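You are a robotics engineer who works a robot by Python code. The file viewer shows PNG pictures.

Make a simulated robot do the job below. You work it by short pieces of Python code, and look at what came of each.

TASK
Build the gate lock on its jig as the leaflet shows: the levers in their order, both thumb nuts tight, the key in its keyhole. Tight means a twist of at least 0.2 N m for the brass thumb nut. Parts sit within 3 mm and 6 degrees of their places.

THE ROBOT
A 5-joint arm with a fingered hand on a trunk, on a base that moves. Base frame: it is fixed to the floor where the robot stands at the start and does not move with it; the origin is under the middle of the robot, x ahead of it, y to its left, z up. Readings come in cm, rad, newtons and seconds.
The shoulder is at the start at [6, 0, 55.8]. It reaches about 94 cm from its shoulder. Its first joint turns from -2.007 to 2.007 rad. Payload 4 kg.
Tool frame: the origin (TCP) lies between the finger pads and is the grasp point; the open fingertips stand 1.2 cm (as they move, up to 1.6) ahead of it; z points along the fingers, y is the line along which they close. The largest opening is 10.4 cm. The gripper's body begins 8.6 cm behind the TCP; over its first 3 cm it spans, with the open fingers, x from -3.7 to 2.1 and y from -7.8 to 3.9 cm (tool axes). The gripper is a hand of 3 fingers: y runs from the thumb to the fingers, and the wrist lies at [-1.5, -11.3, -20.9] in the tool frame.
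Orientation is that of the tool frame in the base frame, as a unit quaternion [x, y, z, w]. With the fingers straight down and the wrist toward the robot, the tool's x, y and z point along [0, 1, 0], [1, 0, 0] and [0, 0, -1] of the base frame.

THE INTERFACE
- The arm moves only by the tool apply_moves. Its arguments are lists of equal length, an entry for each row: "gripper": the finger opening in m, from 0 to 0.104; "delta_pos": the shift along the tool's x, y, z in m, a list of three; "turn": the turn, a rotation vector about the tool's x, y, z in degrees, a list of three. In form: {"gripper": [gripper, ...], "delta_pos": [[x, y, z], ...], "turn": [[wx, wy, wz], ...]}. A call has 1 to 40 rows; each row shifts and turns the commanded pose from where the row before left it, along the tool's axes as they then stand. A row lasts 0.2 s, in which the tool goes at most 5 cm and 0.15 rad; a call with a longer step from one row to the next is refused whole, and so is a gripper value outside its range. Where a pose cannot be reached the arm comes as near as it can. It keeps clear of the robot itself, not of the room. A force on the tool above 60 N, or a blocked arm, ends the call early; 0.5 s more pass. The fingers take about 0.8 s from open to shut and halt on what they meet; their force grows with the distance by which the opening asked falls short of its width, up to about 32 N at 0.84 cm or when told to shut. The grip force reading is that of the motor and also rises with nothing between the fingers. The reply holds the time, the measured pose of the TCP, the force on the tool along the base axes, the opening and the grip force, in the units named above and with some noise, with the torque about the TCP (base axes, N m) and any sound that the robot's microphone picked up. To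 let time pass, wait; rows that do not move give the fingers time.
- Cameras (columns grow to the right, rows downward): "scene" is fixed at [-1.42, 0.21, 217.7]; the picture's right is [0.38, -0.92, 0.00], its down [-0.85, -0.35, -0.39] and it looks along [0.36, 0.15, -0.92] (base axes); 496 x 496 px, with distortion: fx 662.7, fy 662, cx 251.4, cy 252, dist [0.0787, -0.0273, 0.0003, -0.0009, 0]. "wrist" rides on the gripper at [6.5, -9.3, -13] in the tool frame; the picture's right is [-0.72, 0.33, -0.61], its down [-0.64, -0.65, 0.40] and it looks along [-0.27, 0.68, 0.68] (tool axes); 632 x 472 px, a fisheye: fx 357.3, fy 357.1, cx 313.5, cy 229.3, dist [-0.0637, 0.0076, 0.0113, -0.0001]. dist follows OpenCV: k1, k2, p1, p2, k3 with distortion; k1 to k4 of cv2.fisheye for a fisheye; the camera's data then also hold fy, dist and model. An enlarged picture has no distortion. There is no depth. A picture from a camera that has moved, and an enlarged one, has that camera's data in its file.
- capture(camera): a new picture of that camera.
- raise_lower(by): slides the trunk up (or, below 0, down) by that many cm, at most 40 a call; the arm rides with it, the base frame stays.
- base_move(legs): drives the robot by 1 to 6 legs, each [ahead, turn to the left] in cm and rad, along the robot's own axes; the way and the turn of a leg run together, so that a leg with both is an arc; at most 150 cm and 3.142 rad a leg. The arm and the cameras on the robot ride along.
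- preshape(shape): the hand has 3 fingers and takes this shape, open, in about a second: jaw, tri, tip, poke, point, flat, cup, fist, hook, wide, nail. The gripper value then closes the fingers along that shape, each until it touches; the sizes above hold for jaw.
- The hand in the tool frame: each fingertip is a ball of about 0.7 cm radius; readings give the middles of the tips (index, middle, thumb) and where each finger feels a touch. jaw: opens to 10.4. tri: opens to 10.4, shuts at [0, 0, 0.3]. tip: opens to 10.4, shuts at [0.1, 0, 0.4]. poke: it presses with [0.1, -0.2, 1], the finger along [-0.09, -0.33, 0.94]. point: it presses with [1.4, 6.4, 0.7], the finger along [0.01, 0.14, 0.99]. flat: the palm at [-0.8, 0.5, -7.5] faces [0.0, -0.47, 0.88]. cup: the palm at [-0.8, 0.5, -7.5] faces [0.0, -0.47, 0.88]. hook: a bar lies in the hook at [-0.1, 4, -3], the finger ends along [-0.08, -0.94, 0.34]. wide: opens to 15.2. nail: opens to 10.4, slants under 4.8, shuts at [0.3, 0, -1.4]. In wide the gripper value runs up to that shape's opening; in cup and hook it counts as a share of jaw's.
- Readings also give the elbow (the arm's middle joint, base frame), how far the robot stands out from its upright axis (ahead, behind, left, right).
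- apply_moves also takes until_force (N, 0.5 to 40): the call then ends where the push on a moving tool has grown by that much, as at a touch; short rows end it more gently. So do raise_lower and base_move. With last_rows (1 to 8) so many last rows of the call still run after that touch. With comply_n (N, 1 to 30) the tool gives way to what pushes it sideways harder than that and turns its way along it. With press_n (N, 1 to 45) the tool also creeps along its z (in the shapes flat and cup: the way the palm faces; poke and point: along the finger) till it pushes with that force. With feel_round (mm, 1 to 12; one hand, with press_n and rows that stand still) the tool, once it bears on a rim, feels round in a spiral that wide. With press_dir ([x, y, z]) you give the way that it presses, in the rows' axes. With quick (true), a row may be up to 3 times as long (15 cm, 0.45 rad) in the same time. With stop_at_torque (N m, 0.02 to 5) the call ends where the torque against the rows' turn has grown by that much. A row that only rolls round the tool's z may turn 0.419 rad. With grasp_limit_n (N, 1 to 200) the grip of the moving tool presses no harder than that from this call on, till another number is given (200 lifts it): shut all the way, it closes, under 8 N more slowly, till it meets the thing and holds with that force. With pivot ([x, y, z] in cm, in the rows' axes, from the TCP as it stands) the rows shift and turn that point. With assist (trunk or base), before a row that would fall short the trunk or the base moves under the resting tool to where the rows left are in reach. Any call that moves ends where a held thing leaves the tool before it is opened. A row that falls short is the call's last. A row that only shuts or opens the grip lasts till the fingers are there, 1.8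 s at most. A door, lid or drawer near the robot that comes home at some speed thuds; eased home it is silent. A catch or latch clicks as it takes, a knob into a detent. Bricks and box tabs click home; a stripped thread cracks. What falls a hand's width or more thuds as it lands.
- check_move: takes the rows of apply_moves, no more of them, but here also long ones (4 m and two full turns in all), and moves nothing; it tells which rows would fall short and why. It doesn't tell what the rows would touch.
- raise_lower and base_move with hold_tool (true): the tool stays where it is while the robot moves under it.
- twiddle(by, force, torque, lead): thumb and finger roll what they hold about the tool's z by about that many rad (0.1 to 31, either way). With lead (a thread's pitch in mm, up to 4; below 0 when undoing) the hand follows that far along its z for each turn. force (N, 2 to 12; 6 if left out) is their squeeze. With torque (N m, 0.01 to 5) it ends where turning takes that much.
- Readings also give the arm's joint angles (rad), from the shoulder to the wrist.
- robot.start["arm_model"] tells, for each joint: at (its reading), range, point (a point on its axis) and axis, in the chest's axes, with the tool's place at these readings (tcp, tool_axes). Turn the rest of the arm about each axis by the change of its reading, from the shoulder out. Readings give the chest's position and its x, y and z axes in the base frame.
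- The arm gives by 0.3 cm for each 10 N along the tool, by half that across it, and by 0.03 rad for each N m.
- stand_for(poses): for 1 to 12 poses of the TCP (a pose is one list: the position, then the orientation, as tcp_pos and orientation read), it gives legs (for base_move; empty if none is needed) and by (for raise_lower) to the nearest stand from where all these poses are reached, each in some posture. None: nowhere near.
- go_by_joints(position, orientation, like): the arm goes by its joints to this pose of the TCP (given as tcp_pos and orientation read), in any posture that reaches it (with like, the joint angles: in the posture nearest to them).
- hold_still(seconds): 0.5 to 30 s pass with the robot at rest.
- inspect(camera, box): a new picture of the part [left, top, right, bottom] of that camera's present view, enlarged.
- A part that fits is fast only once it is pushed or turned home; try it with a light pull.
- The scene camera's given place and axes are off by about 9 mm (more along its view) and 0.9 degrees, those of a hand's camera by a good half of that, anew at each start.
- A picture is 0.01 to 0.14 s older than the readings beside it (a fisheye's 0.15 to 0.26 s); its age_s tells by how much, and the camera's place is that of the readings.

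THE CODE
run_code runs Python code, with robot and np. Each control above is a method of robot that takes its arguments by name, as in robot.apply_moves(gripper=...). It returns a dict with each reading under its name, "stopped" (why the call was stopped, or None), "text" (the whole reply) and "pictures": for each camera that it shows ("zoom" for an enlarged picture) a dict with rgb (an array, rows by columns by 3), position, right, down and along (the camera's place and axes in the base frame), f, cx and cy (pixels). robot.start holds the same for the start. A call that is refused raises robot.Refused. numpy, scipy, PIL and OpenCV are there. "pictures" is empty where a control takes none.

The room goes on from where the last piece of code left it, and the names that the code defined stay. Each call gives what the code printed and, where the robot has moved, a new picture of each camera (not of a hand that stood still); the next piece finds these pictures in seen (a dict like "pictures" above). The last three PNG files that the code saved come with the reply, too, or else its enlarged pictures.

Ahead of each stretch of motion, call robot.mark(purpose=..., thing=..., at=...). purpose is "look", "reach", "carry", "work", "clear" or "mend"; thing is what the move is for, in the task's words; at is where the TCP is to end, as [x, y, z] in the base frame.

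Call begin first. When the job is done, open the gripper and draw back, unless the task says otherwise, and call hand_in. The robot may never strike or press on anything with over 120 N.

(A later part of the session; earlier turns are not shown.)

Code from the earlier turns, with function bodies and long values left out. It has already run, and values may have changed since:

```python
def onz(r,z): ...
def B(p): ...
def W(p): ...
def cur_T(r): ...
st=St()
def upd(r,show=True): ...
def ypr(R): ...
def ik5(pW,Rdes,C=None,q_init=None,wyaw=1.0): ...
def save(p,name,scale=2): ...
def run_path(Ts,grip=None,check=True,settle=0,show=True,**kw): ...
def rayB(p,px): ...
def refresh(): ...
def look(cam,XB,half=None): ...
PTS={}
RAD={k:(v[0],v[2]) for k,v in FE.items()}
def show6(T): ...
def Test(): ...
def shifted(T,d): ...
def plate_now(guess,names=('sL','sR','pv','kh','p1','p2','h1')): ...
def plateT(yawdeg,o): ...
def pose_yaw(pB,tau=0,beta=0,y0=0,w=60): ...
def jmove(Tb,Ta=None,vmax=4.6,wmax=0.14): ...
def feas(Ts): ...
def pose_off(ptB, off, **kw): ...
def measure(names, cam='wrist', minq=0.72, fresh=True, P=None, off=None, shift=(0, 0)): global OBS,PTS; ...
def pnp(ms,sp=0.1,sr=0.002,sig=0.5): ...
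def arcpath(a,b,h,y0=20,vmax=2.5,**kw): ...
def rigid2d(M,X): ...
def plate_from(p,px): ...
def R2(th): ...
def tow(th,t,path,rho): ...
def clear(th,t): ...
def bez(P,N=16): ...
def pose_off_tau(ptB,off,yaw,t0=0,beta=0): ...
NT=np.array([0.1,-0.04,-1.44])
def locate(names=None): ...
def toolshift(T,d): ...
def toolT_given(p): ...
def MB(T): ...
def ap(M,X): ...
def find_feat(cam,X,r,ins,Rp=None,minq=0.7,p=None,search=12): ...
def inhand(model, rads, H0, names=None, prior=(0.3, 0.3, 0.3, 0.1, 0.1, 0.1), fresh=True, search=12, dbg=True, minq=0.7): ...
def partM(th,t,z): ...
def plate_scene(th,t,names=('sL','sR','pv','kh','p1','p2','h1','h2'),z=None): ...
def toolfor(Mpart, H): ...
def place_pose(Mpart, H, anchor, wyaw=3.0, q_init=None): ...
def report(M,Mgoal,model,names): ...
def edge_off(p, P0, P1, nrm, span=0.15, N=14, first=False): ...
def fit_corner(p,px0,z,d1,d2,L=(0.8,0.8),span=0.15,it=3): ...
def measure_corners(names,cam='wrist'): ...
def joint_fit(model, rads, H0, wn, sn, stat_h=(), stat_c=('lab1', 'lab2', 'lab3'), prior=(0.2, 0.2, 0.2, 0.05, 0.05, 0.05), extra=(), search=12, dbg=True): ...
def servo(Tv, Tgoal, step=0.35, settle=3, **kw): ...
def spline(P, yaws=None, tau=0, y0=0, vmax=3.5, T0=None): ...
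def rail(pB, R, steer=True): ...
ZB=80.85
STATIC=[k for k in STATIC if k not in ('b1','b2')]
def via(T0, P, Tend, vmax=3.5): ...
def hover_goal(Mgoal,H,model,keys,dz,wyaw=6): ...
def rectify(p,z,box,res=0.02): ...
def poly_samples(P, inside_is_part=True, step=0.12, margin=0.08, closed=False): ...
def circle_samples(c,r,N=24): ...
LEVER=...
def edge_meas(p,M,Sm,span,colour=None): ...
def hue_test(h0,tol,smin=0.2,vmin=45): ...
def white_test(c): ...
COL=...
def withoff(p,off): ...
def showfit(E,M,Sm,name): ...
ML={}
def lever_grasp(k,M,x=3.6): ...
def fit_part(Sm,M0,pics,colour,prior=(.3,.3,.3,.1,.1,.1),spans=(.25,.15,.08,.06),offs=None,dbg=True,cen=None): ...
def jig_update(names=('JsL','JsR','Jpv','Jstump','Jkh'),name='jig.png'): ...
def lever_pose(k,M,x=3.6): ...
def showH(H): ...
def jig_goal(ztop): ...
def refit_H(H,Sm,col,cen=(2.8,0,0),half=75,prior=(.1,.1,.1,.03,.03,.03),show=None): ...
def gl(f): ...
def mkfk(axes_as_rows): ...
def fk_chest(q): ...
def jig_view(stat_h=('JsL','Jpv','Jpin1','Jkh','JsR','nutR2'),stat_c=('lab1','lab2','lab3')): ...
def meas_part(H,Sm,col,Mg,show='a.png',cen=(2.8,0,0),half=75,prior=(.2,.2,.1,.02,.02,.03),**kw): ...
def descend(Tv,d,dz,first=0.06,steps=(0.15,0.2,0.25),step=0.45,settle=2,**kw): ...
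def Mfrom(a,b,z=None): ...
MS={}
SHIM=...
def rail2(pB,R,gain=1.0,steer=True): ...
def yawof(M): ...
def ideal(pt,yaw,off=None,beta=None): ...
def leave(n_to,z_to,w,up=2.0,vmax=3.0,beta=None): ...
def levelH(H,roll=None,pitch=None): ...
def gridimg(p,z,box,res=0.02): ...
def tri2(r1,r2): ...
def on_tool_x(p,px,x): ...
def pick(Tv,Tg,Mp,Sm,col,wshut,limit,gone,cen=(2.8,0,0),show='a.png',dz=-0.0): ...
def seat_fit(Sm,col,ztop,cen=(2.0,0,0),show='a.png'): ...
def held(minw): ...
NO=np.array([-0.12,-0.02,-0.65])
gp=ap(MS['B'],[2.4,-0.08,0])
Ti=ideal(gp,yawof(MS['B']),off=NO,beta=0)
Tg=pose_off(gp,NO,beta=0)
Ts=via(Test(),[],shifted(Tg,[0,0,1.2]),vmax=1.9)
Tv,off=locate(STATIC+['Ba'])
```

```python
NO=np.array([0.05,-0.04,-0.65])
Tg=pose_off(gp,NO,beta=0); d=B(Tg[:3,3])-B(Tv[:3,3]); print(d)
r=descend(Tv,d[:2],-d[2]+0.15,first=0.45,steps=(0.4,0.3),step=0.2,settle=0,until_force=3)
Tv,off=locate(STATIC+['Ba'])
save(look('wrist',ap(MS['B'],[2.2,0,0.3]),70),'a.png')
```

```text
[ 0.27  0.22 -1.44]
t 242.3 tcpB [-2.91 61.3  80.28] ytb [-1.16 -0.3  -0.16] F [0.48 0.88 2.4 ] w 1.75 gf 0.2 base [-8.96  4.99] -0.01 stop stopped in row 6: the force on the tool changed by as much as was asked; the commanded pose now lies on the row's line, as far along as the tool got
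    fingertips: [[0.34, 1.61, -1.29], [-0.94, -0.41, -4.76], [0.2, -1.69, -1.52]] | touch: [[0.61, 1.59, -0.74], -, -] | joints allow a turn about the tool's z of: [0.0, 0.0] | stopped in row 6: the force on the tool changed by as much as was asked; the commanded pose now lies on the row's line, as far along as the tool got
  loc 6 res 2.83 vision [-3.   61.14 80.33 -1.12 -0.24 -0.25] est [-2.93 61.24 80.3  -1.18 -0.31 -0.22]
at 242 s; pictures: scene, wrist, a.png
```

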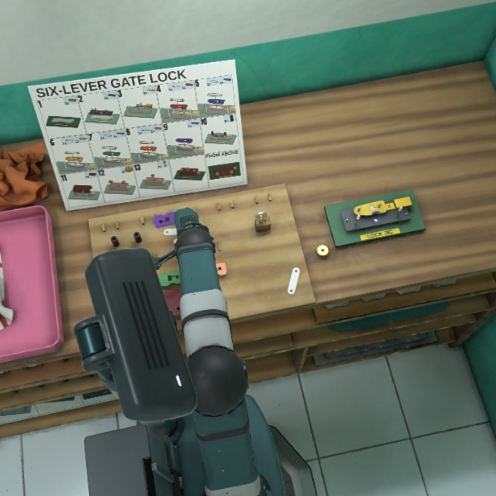

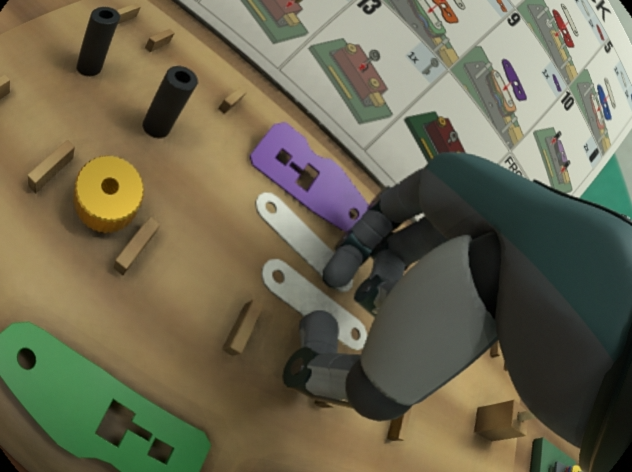

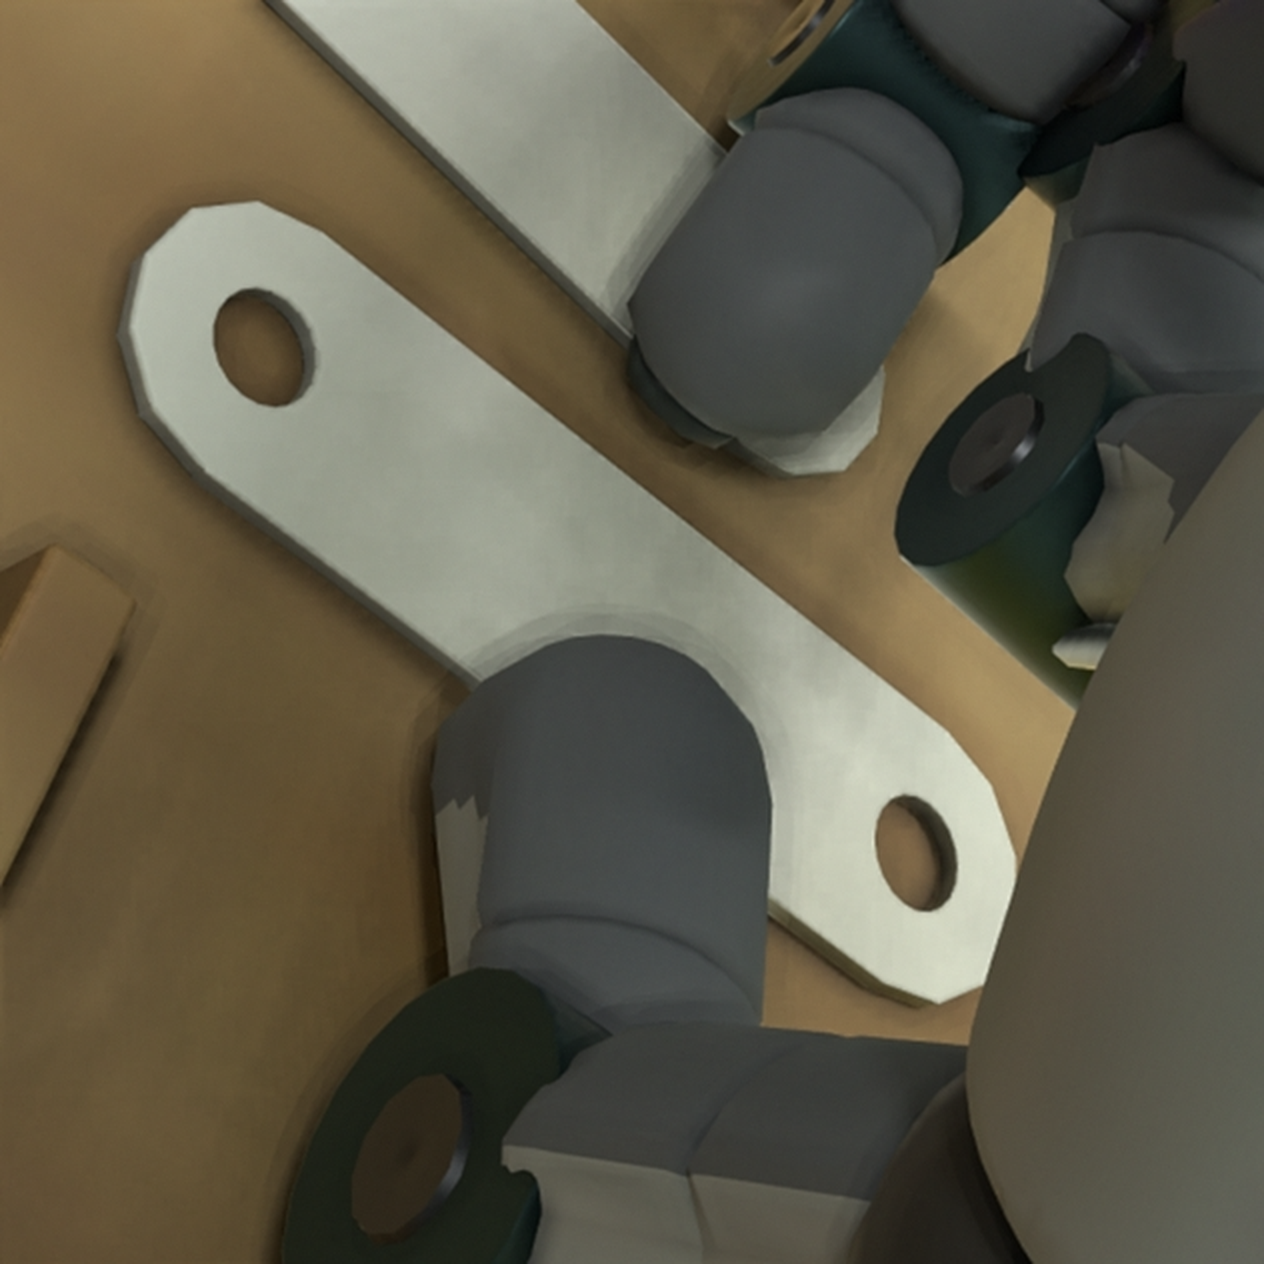

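```python
q,Ta=ik5(Tv[:3,3],Tv[:3,:3],wyaw=1.0); Ta[:3,3]=Tv[:3,3]
r=run_path([Ta,shifted(Ta,[0,-0.08,0.15]),shifted(Ta,[-0.03,-0.27,0.12])],check=False)
r=upd(robot.apply_moves(gripper=[0.017]*4,delta_pos=[[0,0,0]]*4,turn=[[0,0,0]]*4,press_n=4))
Tv,off=locate(STATIC+['Ba'])
save(look('wrist',ap(MS['B'],[2.2,0,0.3]),70),'a.png')
```

```text
t 243.1 tcpB [-3.1  60.89 80.36] ytb [-1.05 -0.3  -0.16] F [ 0.69 -0.23  0.8 ] w 1.69 gf 0.0 base [-8.95  5.  ] -0.01 stop None
    fingertips: [[0.32, 1.62, -1.28], [-0.94, -0.41, -4.76], [0.2, -1.69, -1.52]] | touch: [[0.6, 1.57, -0.56], -, -] | joints allow a turn about the tool's z of: [0.0, 0.0]
t 244.2 tcpB [-3.07 60.79 80.33] ytb [-1.05 -0.25 -0.26] F [0.32 0.99 3.3 ] w 1.75 gf 0.1 base [-8.96  4.99] -0.01 stop None
    mean force: [0.29, -0.34, 2.53] | fingertips: [[0.31, 1.65, -1.4], [-0.94, -0.41, -4.76], [0.2, -1.69, -1.52]] | touch: [[0.47, 1.68, -0.78], -, -] | joints allow a turn about the tool's z of: [0.0, 0.0]
  loc 6 res 15.11 vision [-3.12 60.82 80.36 -1.13 -0.26 -0.57] est [-3.05 60.84 80.34 -1.1  -0.24 -0.23]
at 244 s; pictures: scene, wrist, a.png
```

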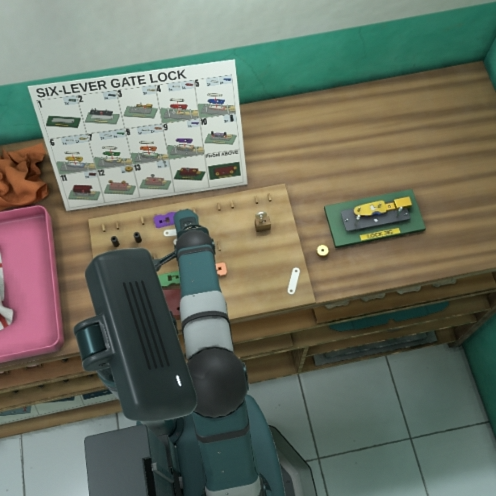

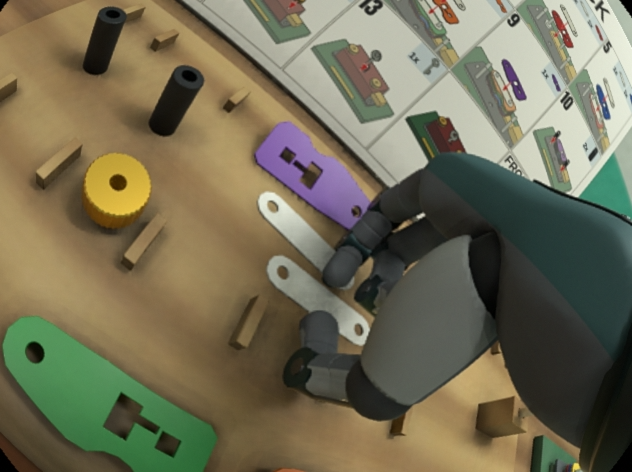

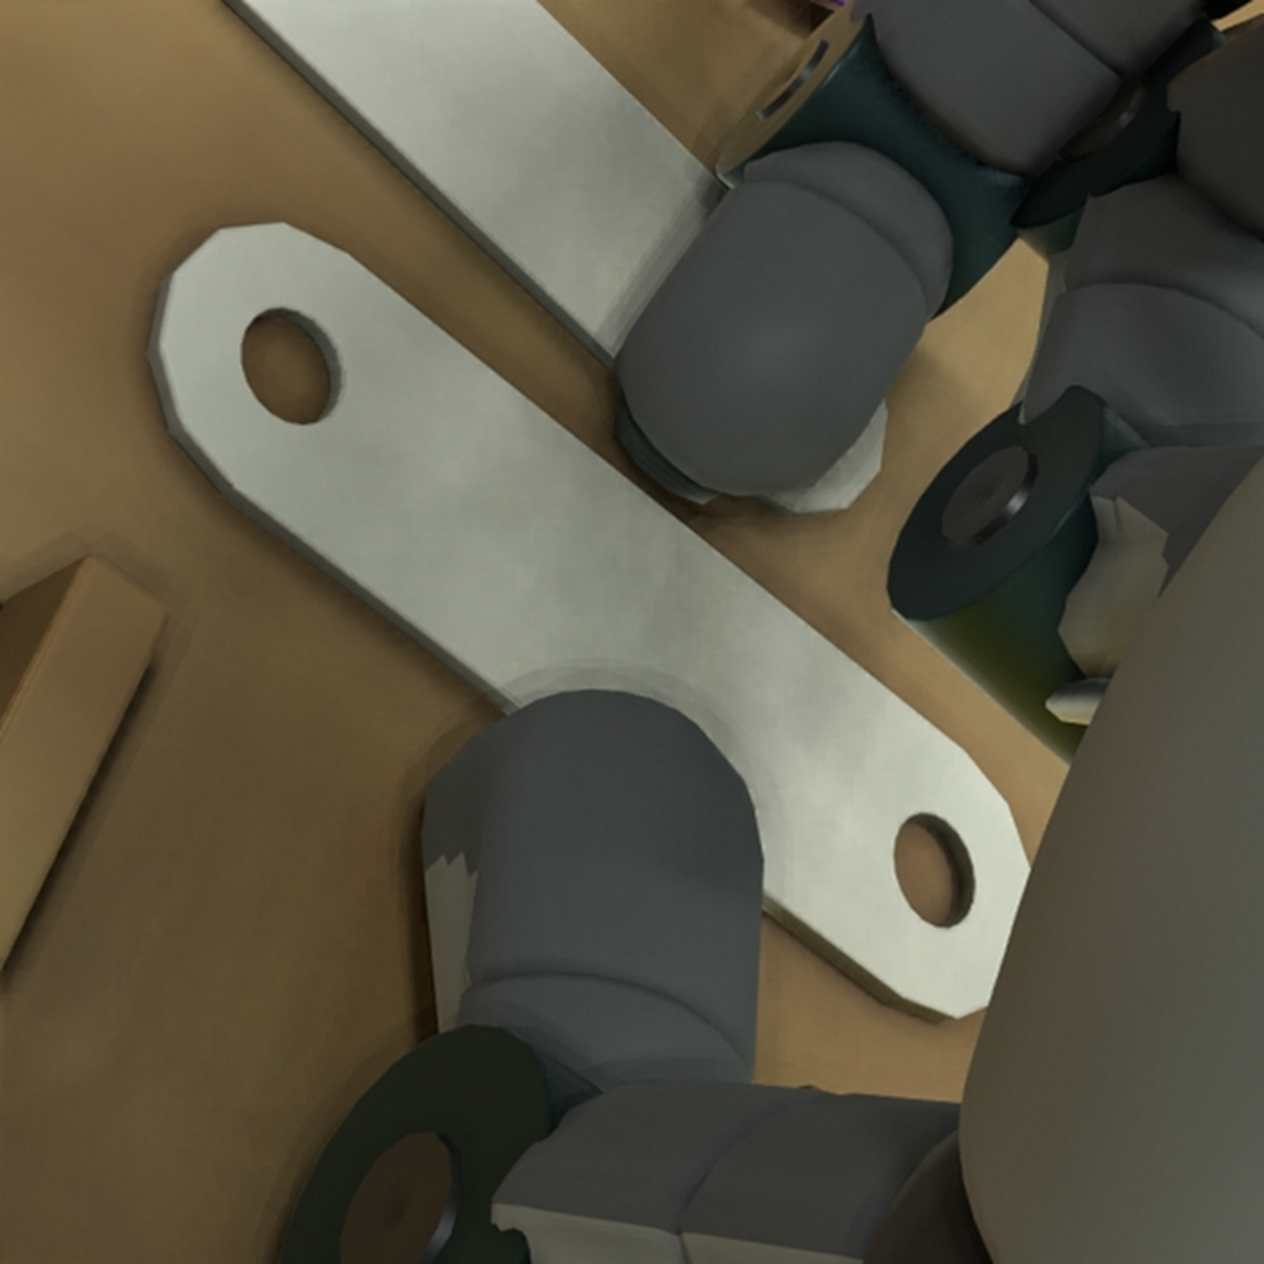

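```python
for k in ('Aa','Ab'):
    if k in STATIC: STATIC.remove(k)
r=upd(robot.apply_moves(gripper=[0.017]*5,delta_pos=[[0,0,0]]*5,turn=[[-1.1,0,0],[-1.1,0,0],[0,0,0],[0,0,0],[0,0,0]],pivot=[0.3,1.4,-0.7],press_n=5))
save(look('wrist',ap(MS['B'],[2.2,0,0.3]),70),'a.png')
```

```text
t 245.6 tcpB [-3.1  60.9  80.28] ytb [-1.41 -0.07 -2.51] F [0.53 0.24 6.  ] w 1.68 gf 0.1 base [-8.95  4.97] -0.01 stop None
    mean force: [-0.15, 0.15, 4.51] | fingertips: [[0.31, 1.65, -1.4], [-0.94, -0.41, -4.76], [0.2, -1.69, -1.52]] | touch: [[0.48, 1.59, -0.67], -, [0.16, -1.71, -0.78]] | joints allow a turn about the tool's z of: [0.0, 0.0]
at 246 s; pictures: scene, wrist, a.png
```

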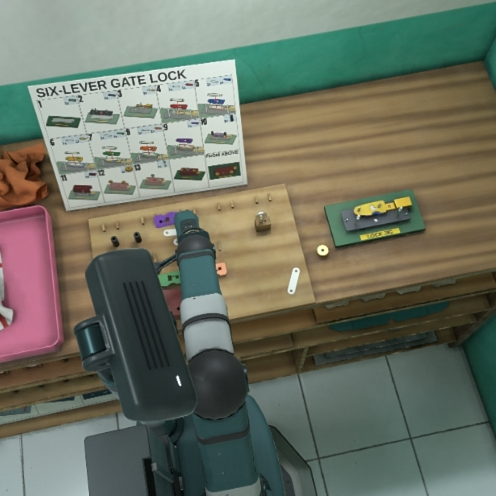

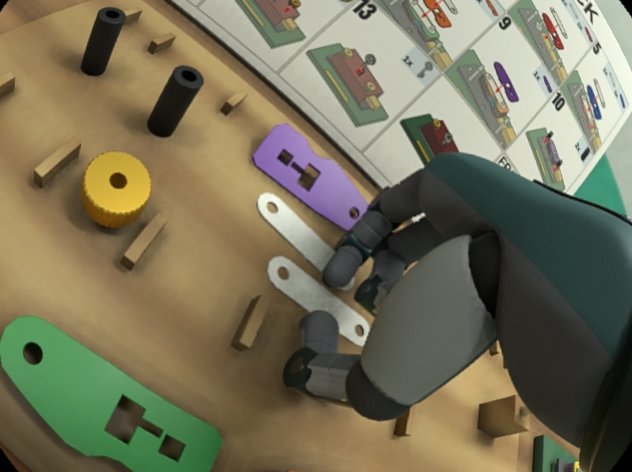

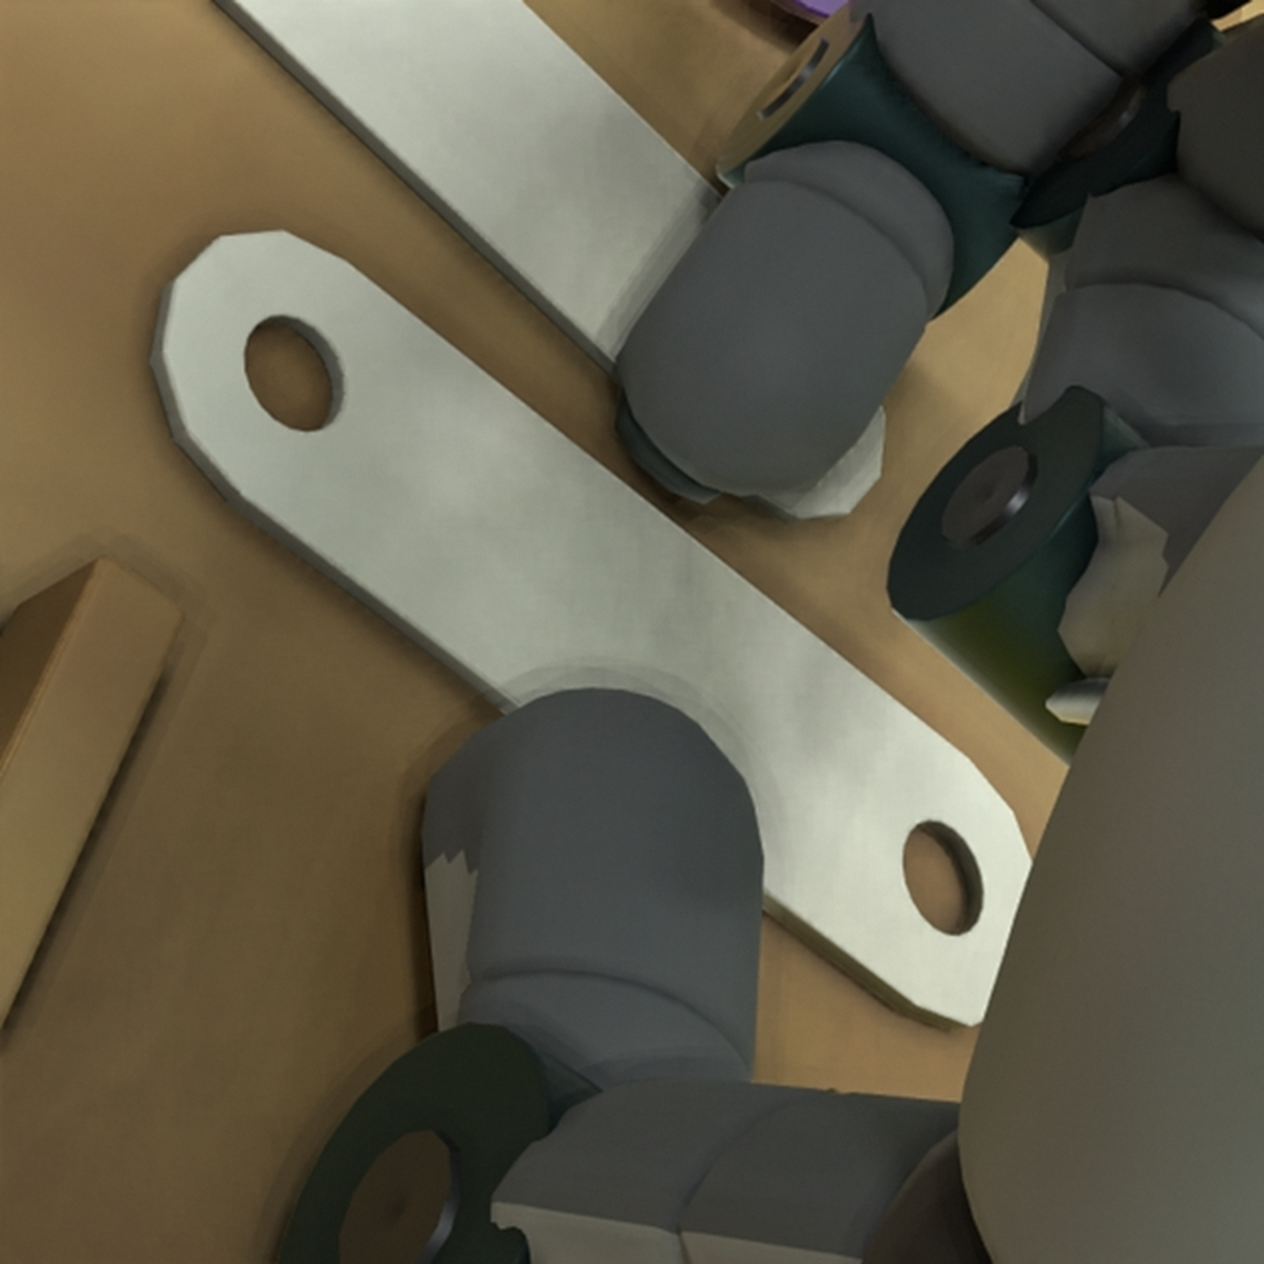

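```python
robot.mark(purpose='work',thing='shim',at=(np.array(st.r['tcp_pos'])+W([0,-2.0,0])).tolist())
Ta=Test(); p=B(Ta[:3,3]); y=ypr(Ta[:3,:3])
def at(d,beta=0): return pose_yaw(p+np.array(d),tau=0,beta=beta)
r=run_path([Ta,at([0,-0.05,0.4],-1.5),at([0.1,-0.6,0.42],-0.3),at([0.15,-1.08,0.3],0),at([0.15,-1.08,0.1],0)],check=False)
def rowsB(ds):
    R=cur_T(st.r)[:3,:3]; return [(R.T@W(d)/100).tolist() for d in ds]
ds=[[0,0,0],[0,0,0],[0,-0.3,0],[0,-0.35,0],[0,-0.3,0],[0,0,0]]
r=upd(robot.apply_moves(gripper=[0.017]*6,delta_pos=rowsB(ds),turn=[[0,0,0]]*6,press_n=3))
Tv,off=locate()
pw=look('wrist',ap(MS['B'],[2.2,-0.5,0.3]),90)
M0=MS['B'].copy(); M0[1,3]-=0.8
Mb,E=fit_part(SHIM,M0,[pw],COL['shim'],prior=(.5,.5,.01,.003,.003,.15),offs=off,spans=(.4,.25,.15,.08,.06)); showfit(E,Mb,SHIM,'a.png')
```

```text
t 246.7 tcpB [-2.9  59.84 80.22] ytb [-1.67 -0.06  0.36] F [ 0.96 -0.54  2.5 ] w 1.8 gf 0.1 base [-8.95  5.  ] -0.01 stop None
    fingertips: [[0.31, 1.65, -1.4], [-0.94, -0.41, -4.76], [0.23, -1.59, -1.5]] | touch: [[0.23, 2.1, -0.87], -, [0.16, -1.45, -0.68]] | joints allow a turn about the tool's z of: [0.0, 0.0]
t 248.5 tcpB [-2.8  59.09 80.31] ytb [-1.51 -0.01  0.26] F [-0.77  4.53  3.5 ] w 1.97 gf 0.1 base [-8.95  5.02] -0.01 stop None
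    fingertips: [[0.15, 1.79, -1.3], [-0.94, -0.41, -4.76], [0.23, -1.59, -1.5]] | touch: [[0.08, 1.32, -0.66], -, -] | joints allow a turn about the tool's z of: [0.0, 0.0]
  loc 4 res 0.8 vision [-3.04 59.27 80.31 -1.37  0.03  0.13] est [-2.88 59.06 80.31 -1.5  -0.07  0.26]
  edges [102] of 128 inl 0.99 med 0.4 pos [-5.55 59.75 80.99] rot [ 0.08 -0.01  0.95]
at 249 s; pictures: scene, wrist, a.png
```

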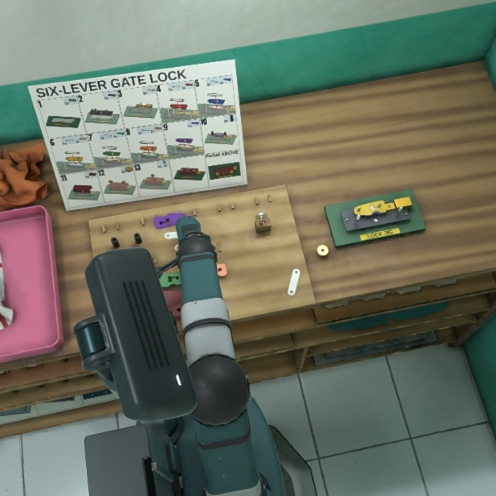

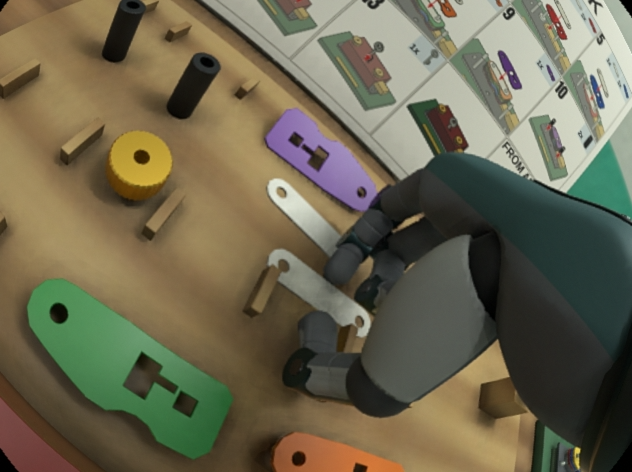

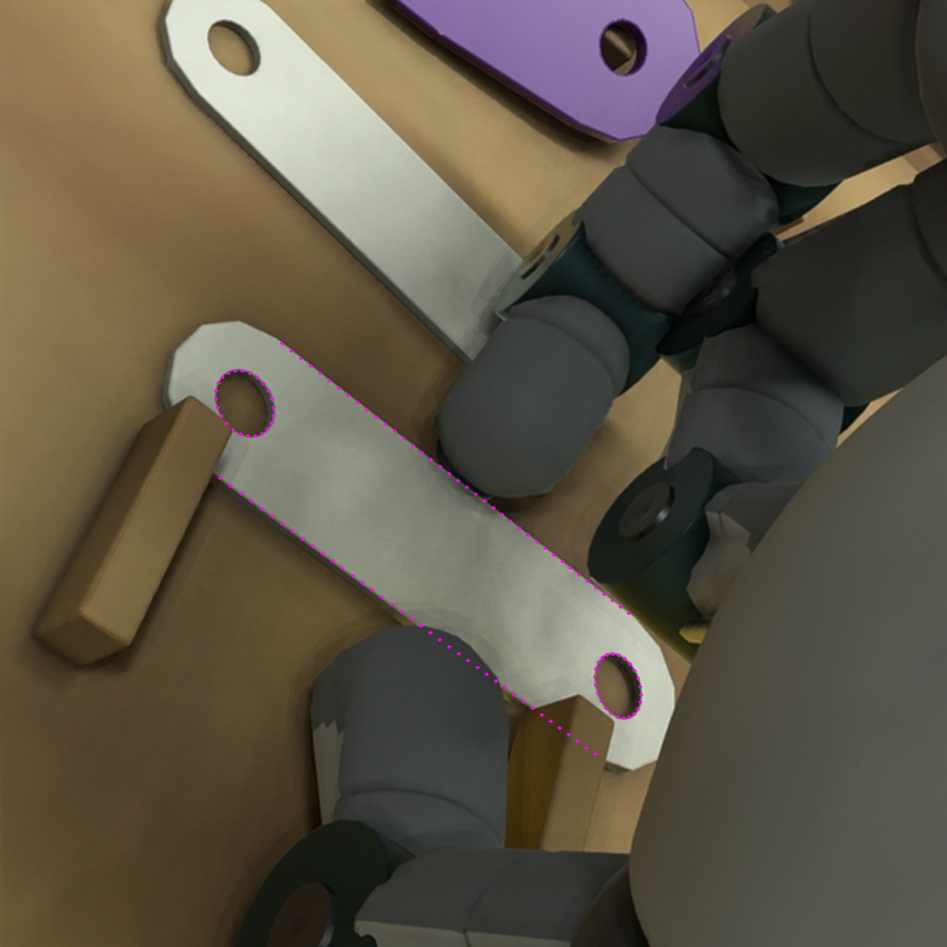

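```python
MS['B']=Mb.copy()
robot.mark(purpose='reach',thing='shim',at=(np.array(st.r['tcp_pos'])+W([0,0.7,0])).tolist())
ds=[[0,0.4,0],[-0.05,0.33,0],[0,0,0],[0,0,0]]
r=upd(robot.apply_moves(gripper=[0.017]*4,delta_pos=rowsB(ds),turn=[[-0.8,0,0],[-0.8,0,0],[0,0,0],[0,0,0]],press_n=4))
Tv,off=locate()
pw=look('wrist',ap(MS['B'],[2.2,0,0.3]),80)
Mb,E=fit_part(SHIM,MS['B'],[pw],COL['shim'],prior=(.5,.5,.01,.003,.003,.15),offs=off,spans=(.4,.25,.15,.08,.06)); showfit(E,Mb,SHIM,'a.png')
print(ap(np.linalg.inv(MB(Tv))@Mb,[[2.4,0.8,0],[2.4,-0.8,0]]))
```

```text
t 249.8 tcpB [-3.02 59.56 80.1 ] ytb [-1.41 -0.01 -1.18] F [ 0.17 -1.69  4.7 ] w 1.57 gf 0.1 base [-8.96  4.97] -0.01 stop None
    mean force: [-1.17, -0.71, 3.75] | fingertips: [[0.24, 1.45, -1.49], [-0.94, -0.41, -4.76], [0.23, -1.59, -1.5]] | touch: [-, -, [0.22, -1.61, -0.81]] | joints allow a turn about the tool's z of: [0.0, 0.0]
Traceback (most recent call last):
  File "code121", line 6, in <module>
    Tv,off=locate()
           ~~~~~~^^
  File "code46", line 15, in locate
    print('  loc',len(ms),'res',round(np.abs(e).max(),2),'vision',show6(Tv),'est',show6(Test())); return Tv,off
                                      ~~~~~~~~~~~~~^^
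ValueError: zero-size array to reduction operation maximum which has no identity
at 250 s; pictures: scene, wrist, 1367_zoom.png, 1368_zoom.png, 1369_zoom.png
```

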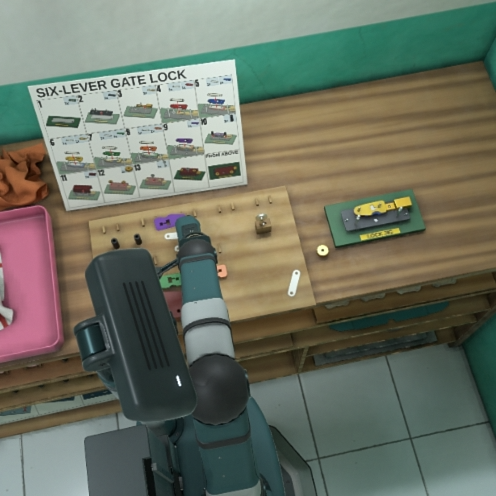

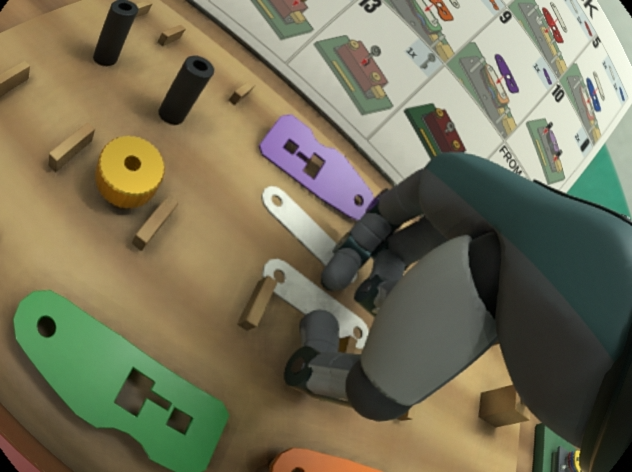

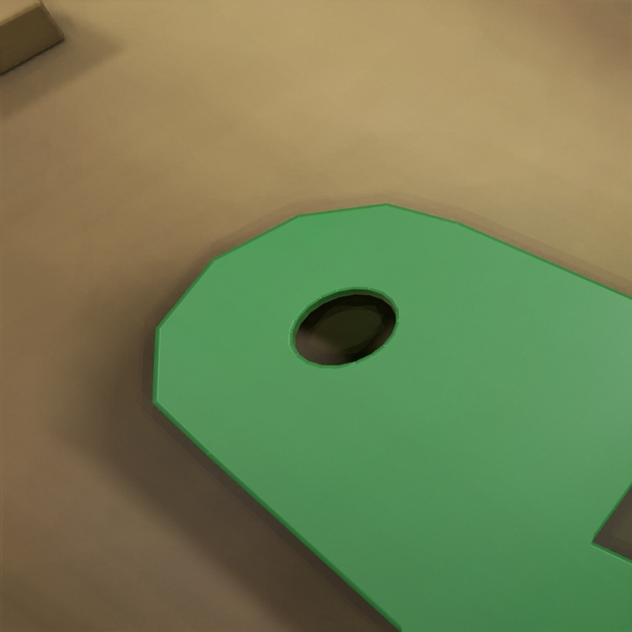

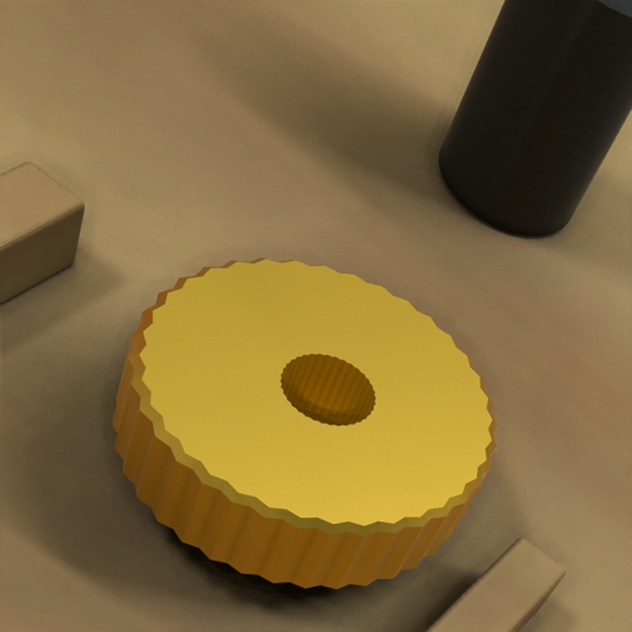

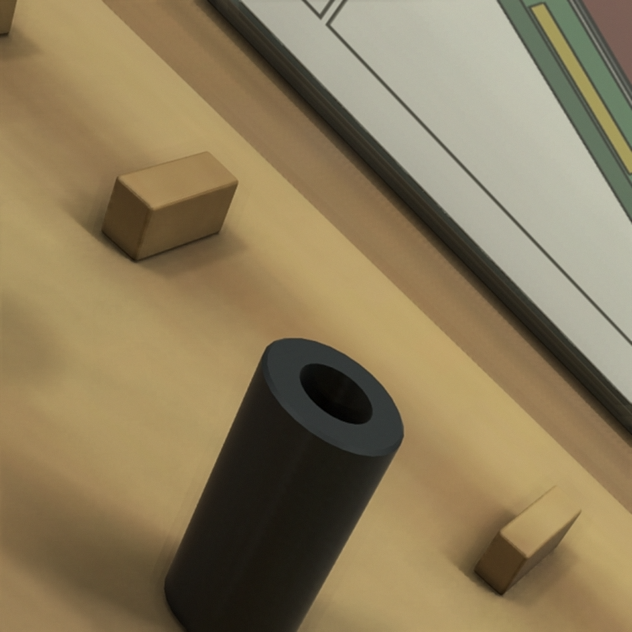

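```python
refresh()
def scene_pts(names,search=24,verbose=True):
    out={}
    for k in names:
        f=find_feat('scene',PTS[k],*RAD[k],search=search)
        if f: out[k]=onz(rayB(f[0],f[1]),PTS[k][2])
        if verbose: print('  ',k,(out[k],(out[k]-PTS[k])[:2]) if f else 'not seen')
    return out
o=scene_pts(['slv1','slv2','Ea','Eb','green','cv2','nutR2','JsL'])
save(look('wrist',ap(MS['B'],[2.2,0,0.3]),80),'a.png')
```

```text
slv1 (array([-18.9 ,  62.6 ,  84.08]), array([-0.  , -0.48]))
   slv2 (array([-13.89,  62.61,  84.07]), array([-0.  , -0.48]))
   Ea (array([19.09, 48.16, 80.99]), array([-0.03, -0.56]))
   Eb (array([16.97, 43.85, 80.99]), array([-0.03, -0.52]))
   green not seen
   cv2 (array([-7.61, 43.78, 84.08]), array([-0.05, -0.47]))
   nutR2 (array([26.01, 52.22, 81.34]), array([-0.,  0.]))
   JsL (array([34.6 , 56.38, 86.93]), array([-0.01,  0.  ]))
at 250 s; pictures: a.png
```

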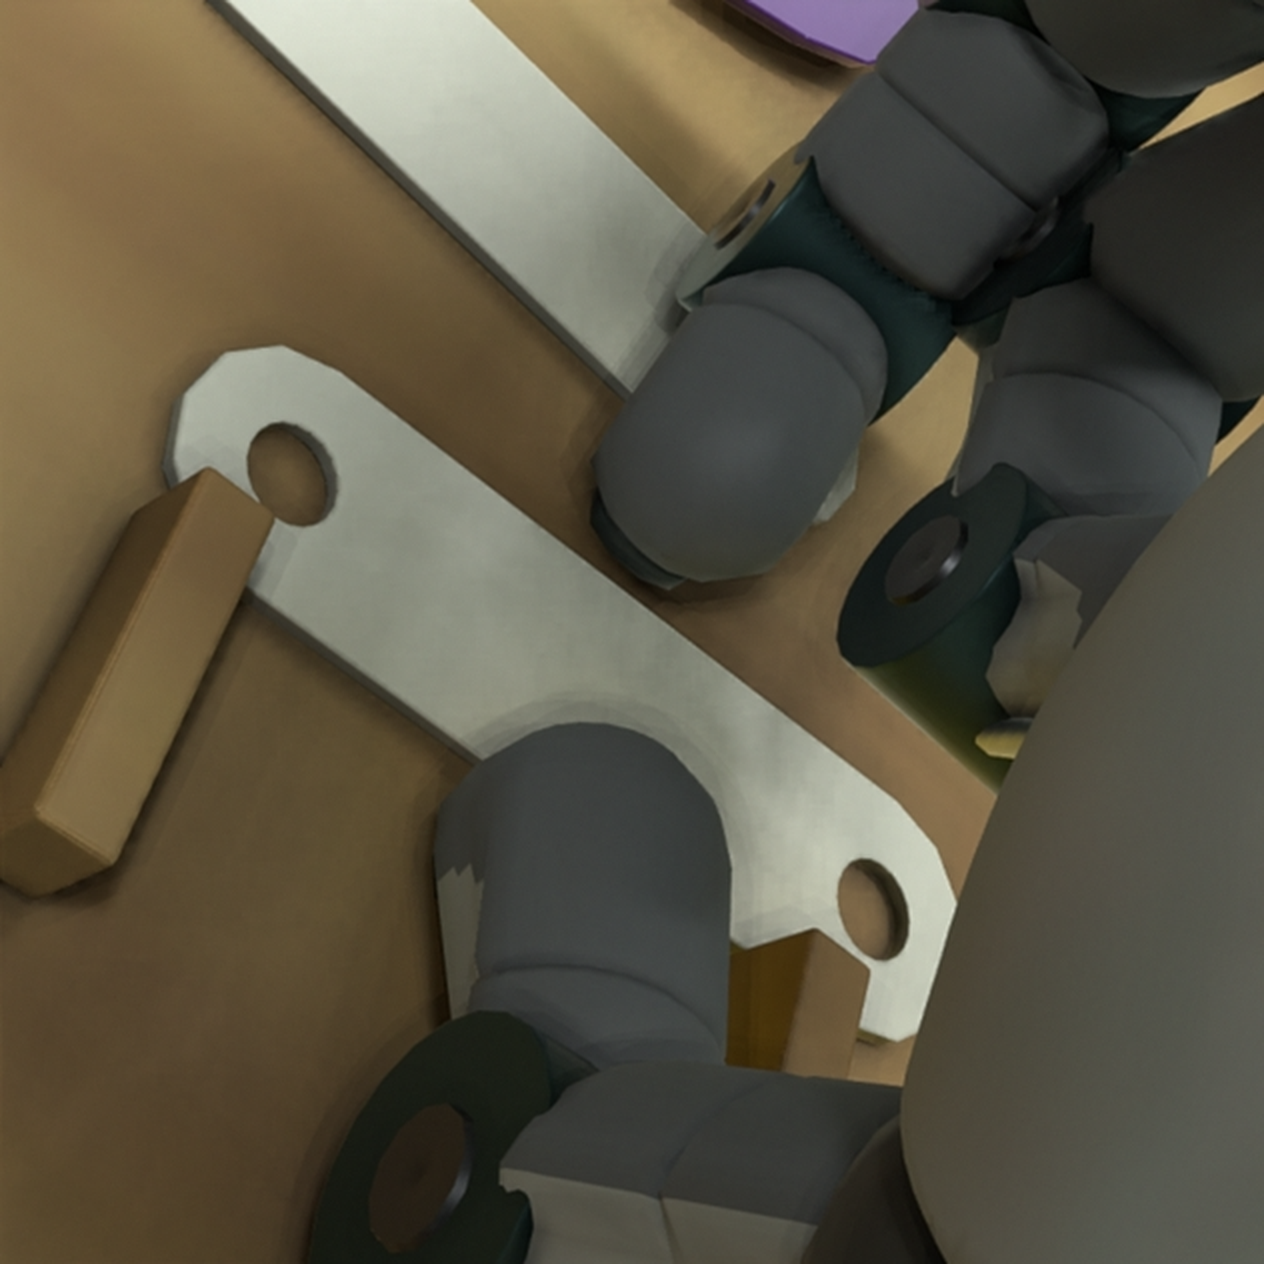

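```python
BOARDPTS=['green','orange','purple','Aa','Ab','Ba','Bb','Ea','Eb','nutL','slv1','slv2','cv1','cv2']
def board_shift(d,skip=()):
    d=np.r_[d[:2],0]
    for k in BOARDPTS: PTS[k]=PTS[k]+d
    for D in (ML,MS):
        for k in D:
            if k not in skip: D[k]=D[k].copy(); D[k][:3,3]+=d
board_shift(np.array([-0.02,-0.49]))
MS['B'][1,3]+=0.0
r=upd(robot.apply_moves(gripper=[0.017]*3,delta_pos=[[0,0,0]]*3,turn=[[1.1,0,0],[0,0,0],[0,0,0]],press_n=4))
r=upd(robot.apply_moves(gripper=[0.0]*3,delta_pos=[[0,0,0]]*3,turn=[[0,0,0]]*3,press_n=3,grasp_limit_n=5)); st.grip=0.0
Tv,off=locate()
pw=look('wrist',ap(MS['B'],[2.2,0,0.3]),80)
Mb,E=fit_part(SHIM,MS['B'],[pw],COL['shim'],prior=(.5,.5,.05,.03,.03,.15),offs=off,spans=(.4,.25,.15,.08,.06)); showfit(E,Mb,SHIM,'a.png')
H=np.linalg.inv(MB(Tv))@Mb; showH(H)
```

```text
t 251.0 tcpB [-3.01 59.64 80.22] ytb [-1.57  0.12 -0.46] F [-0.01 -1.08  5.7 ] w 1.68 gf 0.0 base [-8.97  4.96] -0.01 stop None
    mean force: [-0.27, -0.72, 4.41] | fingertips: [[0.3, 1.55, -1.33], [-0.94, -0.41, -4.76], [0.35, -1.56, -1.51]] | touch: [[0.42, 1.64, -0.83], -, [0.27, -1.49, -0.71]] | joints allow a turn about the tool's z of: [0.0, 0.0]
t 252.1 tcpB [-3.   59.65 80.23] ytb [-1.57  0.06 -0.36] F [-0.64 -0.05  1.5 ] w 1.17 gf 5.0 base [-8.97  5.  ] -0.0 stop None
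    mean force: [0.42, 0.26, 3.37] | fingertips: [[0.41, 1.18, -1.39], [-0.94, -0.42, -5.09], [0.33, -1.4, -1.46]] | touch: [[0.02, 0.88, -0.84], -, [-0.02, -0.84, -0.84]] | joints allow a turn about the tool's z of: [0.0, 0.0]
  loc 3 res 1.02 vision [-3.12 59.57 80.18 -1.34  0.07 -0.69] est [-3.   59.64 80.25 -1.5  -0.07 -0.45]
  edges [107] of 128 inl 0.96 med 0.18 pos [-5.61 59.39 81.01] rot [ 1.56 -0.02  2.55]
  H [ 2.48 -0.23 -0.83] [ 0.86 -0.04  3.89]
at 252 s; pictures: scene, wrist, a.png
```

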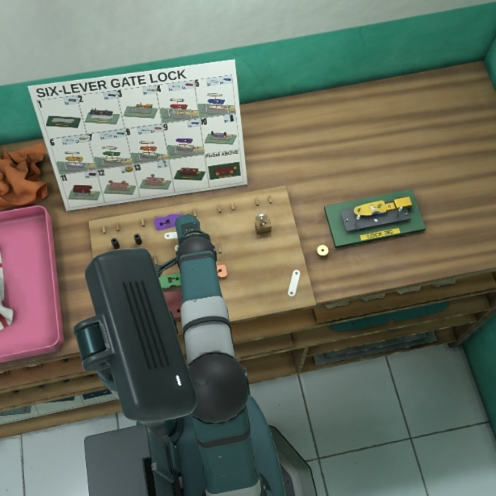

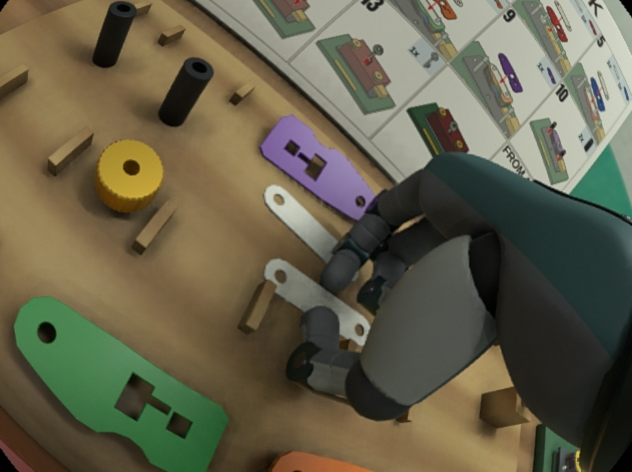

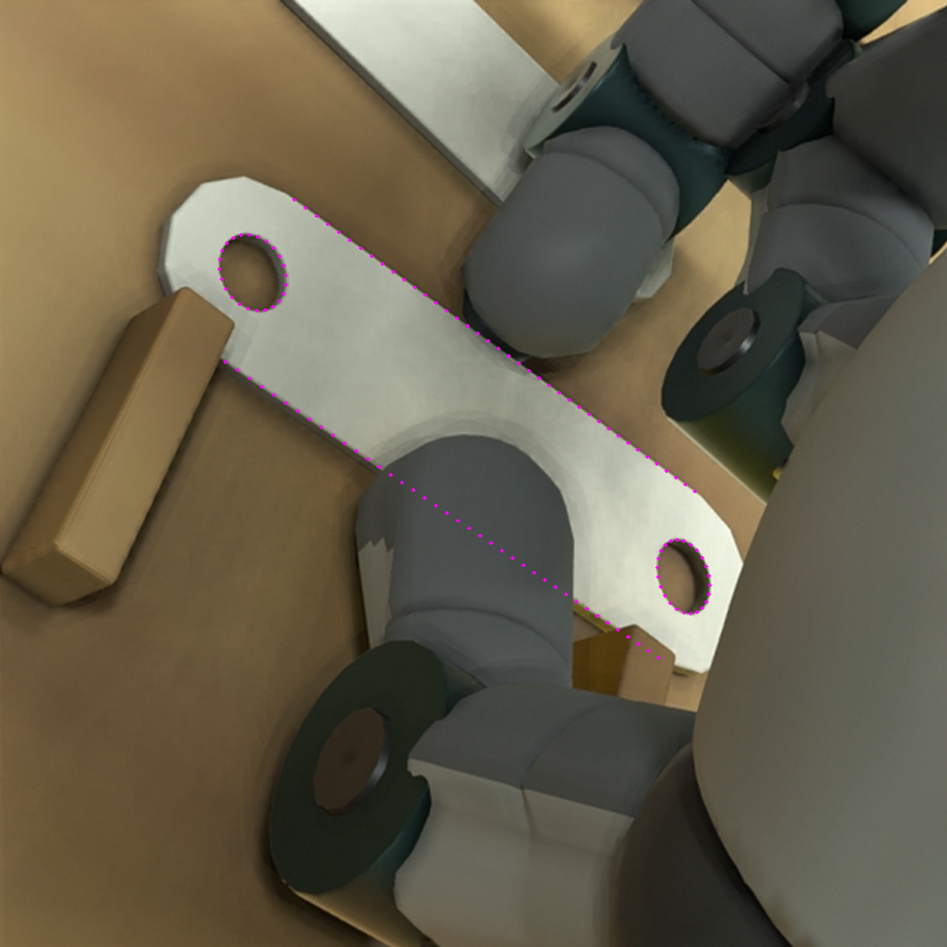

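```python
Mg=jig_goal(85.40+0.13); Td=toolfor(Mg,H)
robot.mark(purpose='carry',thing='shim',at=Td[:3,3].tolist())
ds=[[0,0.05,0.3],[0,0.1,0.6],[0,0.1,0.8],[0,0,0.8]]
r=upd(robot.apply_moves(gripper=[0.0]*4,delta_pos=rowsB(ds),turn=[[0,0,0]]*4))
H1=refit_H(H,SHIM,COL['shim'],cen=(2.2,0,0),half=80,prior=(.15,.15,.05,.05,.1,.06),show='a.png')
```

```text
t 253.3 tcpB [-2.99 59.77 82.68] ytb [-1.57  0.06 -0.36] F [0.89 0.24 0.1 ] w 1.18 gf 4.9 base [-8.95  5.  ] -0.01 stop None
    fingertips: [[0.41, 1.18, -1.39], [-0.85, -0.24, -5.76], [0.33, -1.4, -1.46]] | touch: [[0.01, 0.72, -0.94], -, [-0.11, -0.93, -0.78]] | joints allow a turn about the tool's z of: [0.0, 0.0]
  edges [108] of 128 inl 0.91 med 0.43 pos [-5.33 59.77 83.47] rot [0.28 0.06 0.28]
  H [ 2.54 -0.15 -0.83] [-0.11  0.12  1.75]
at 253 s; pictures: scene, wrist, a.png
```

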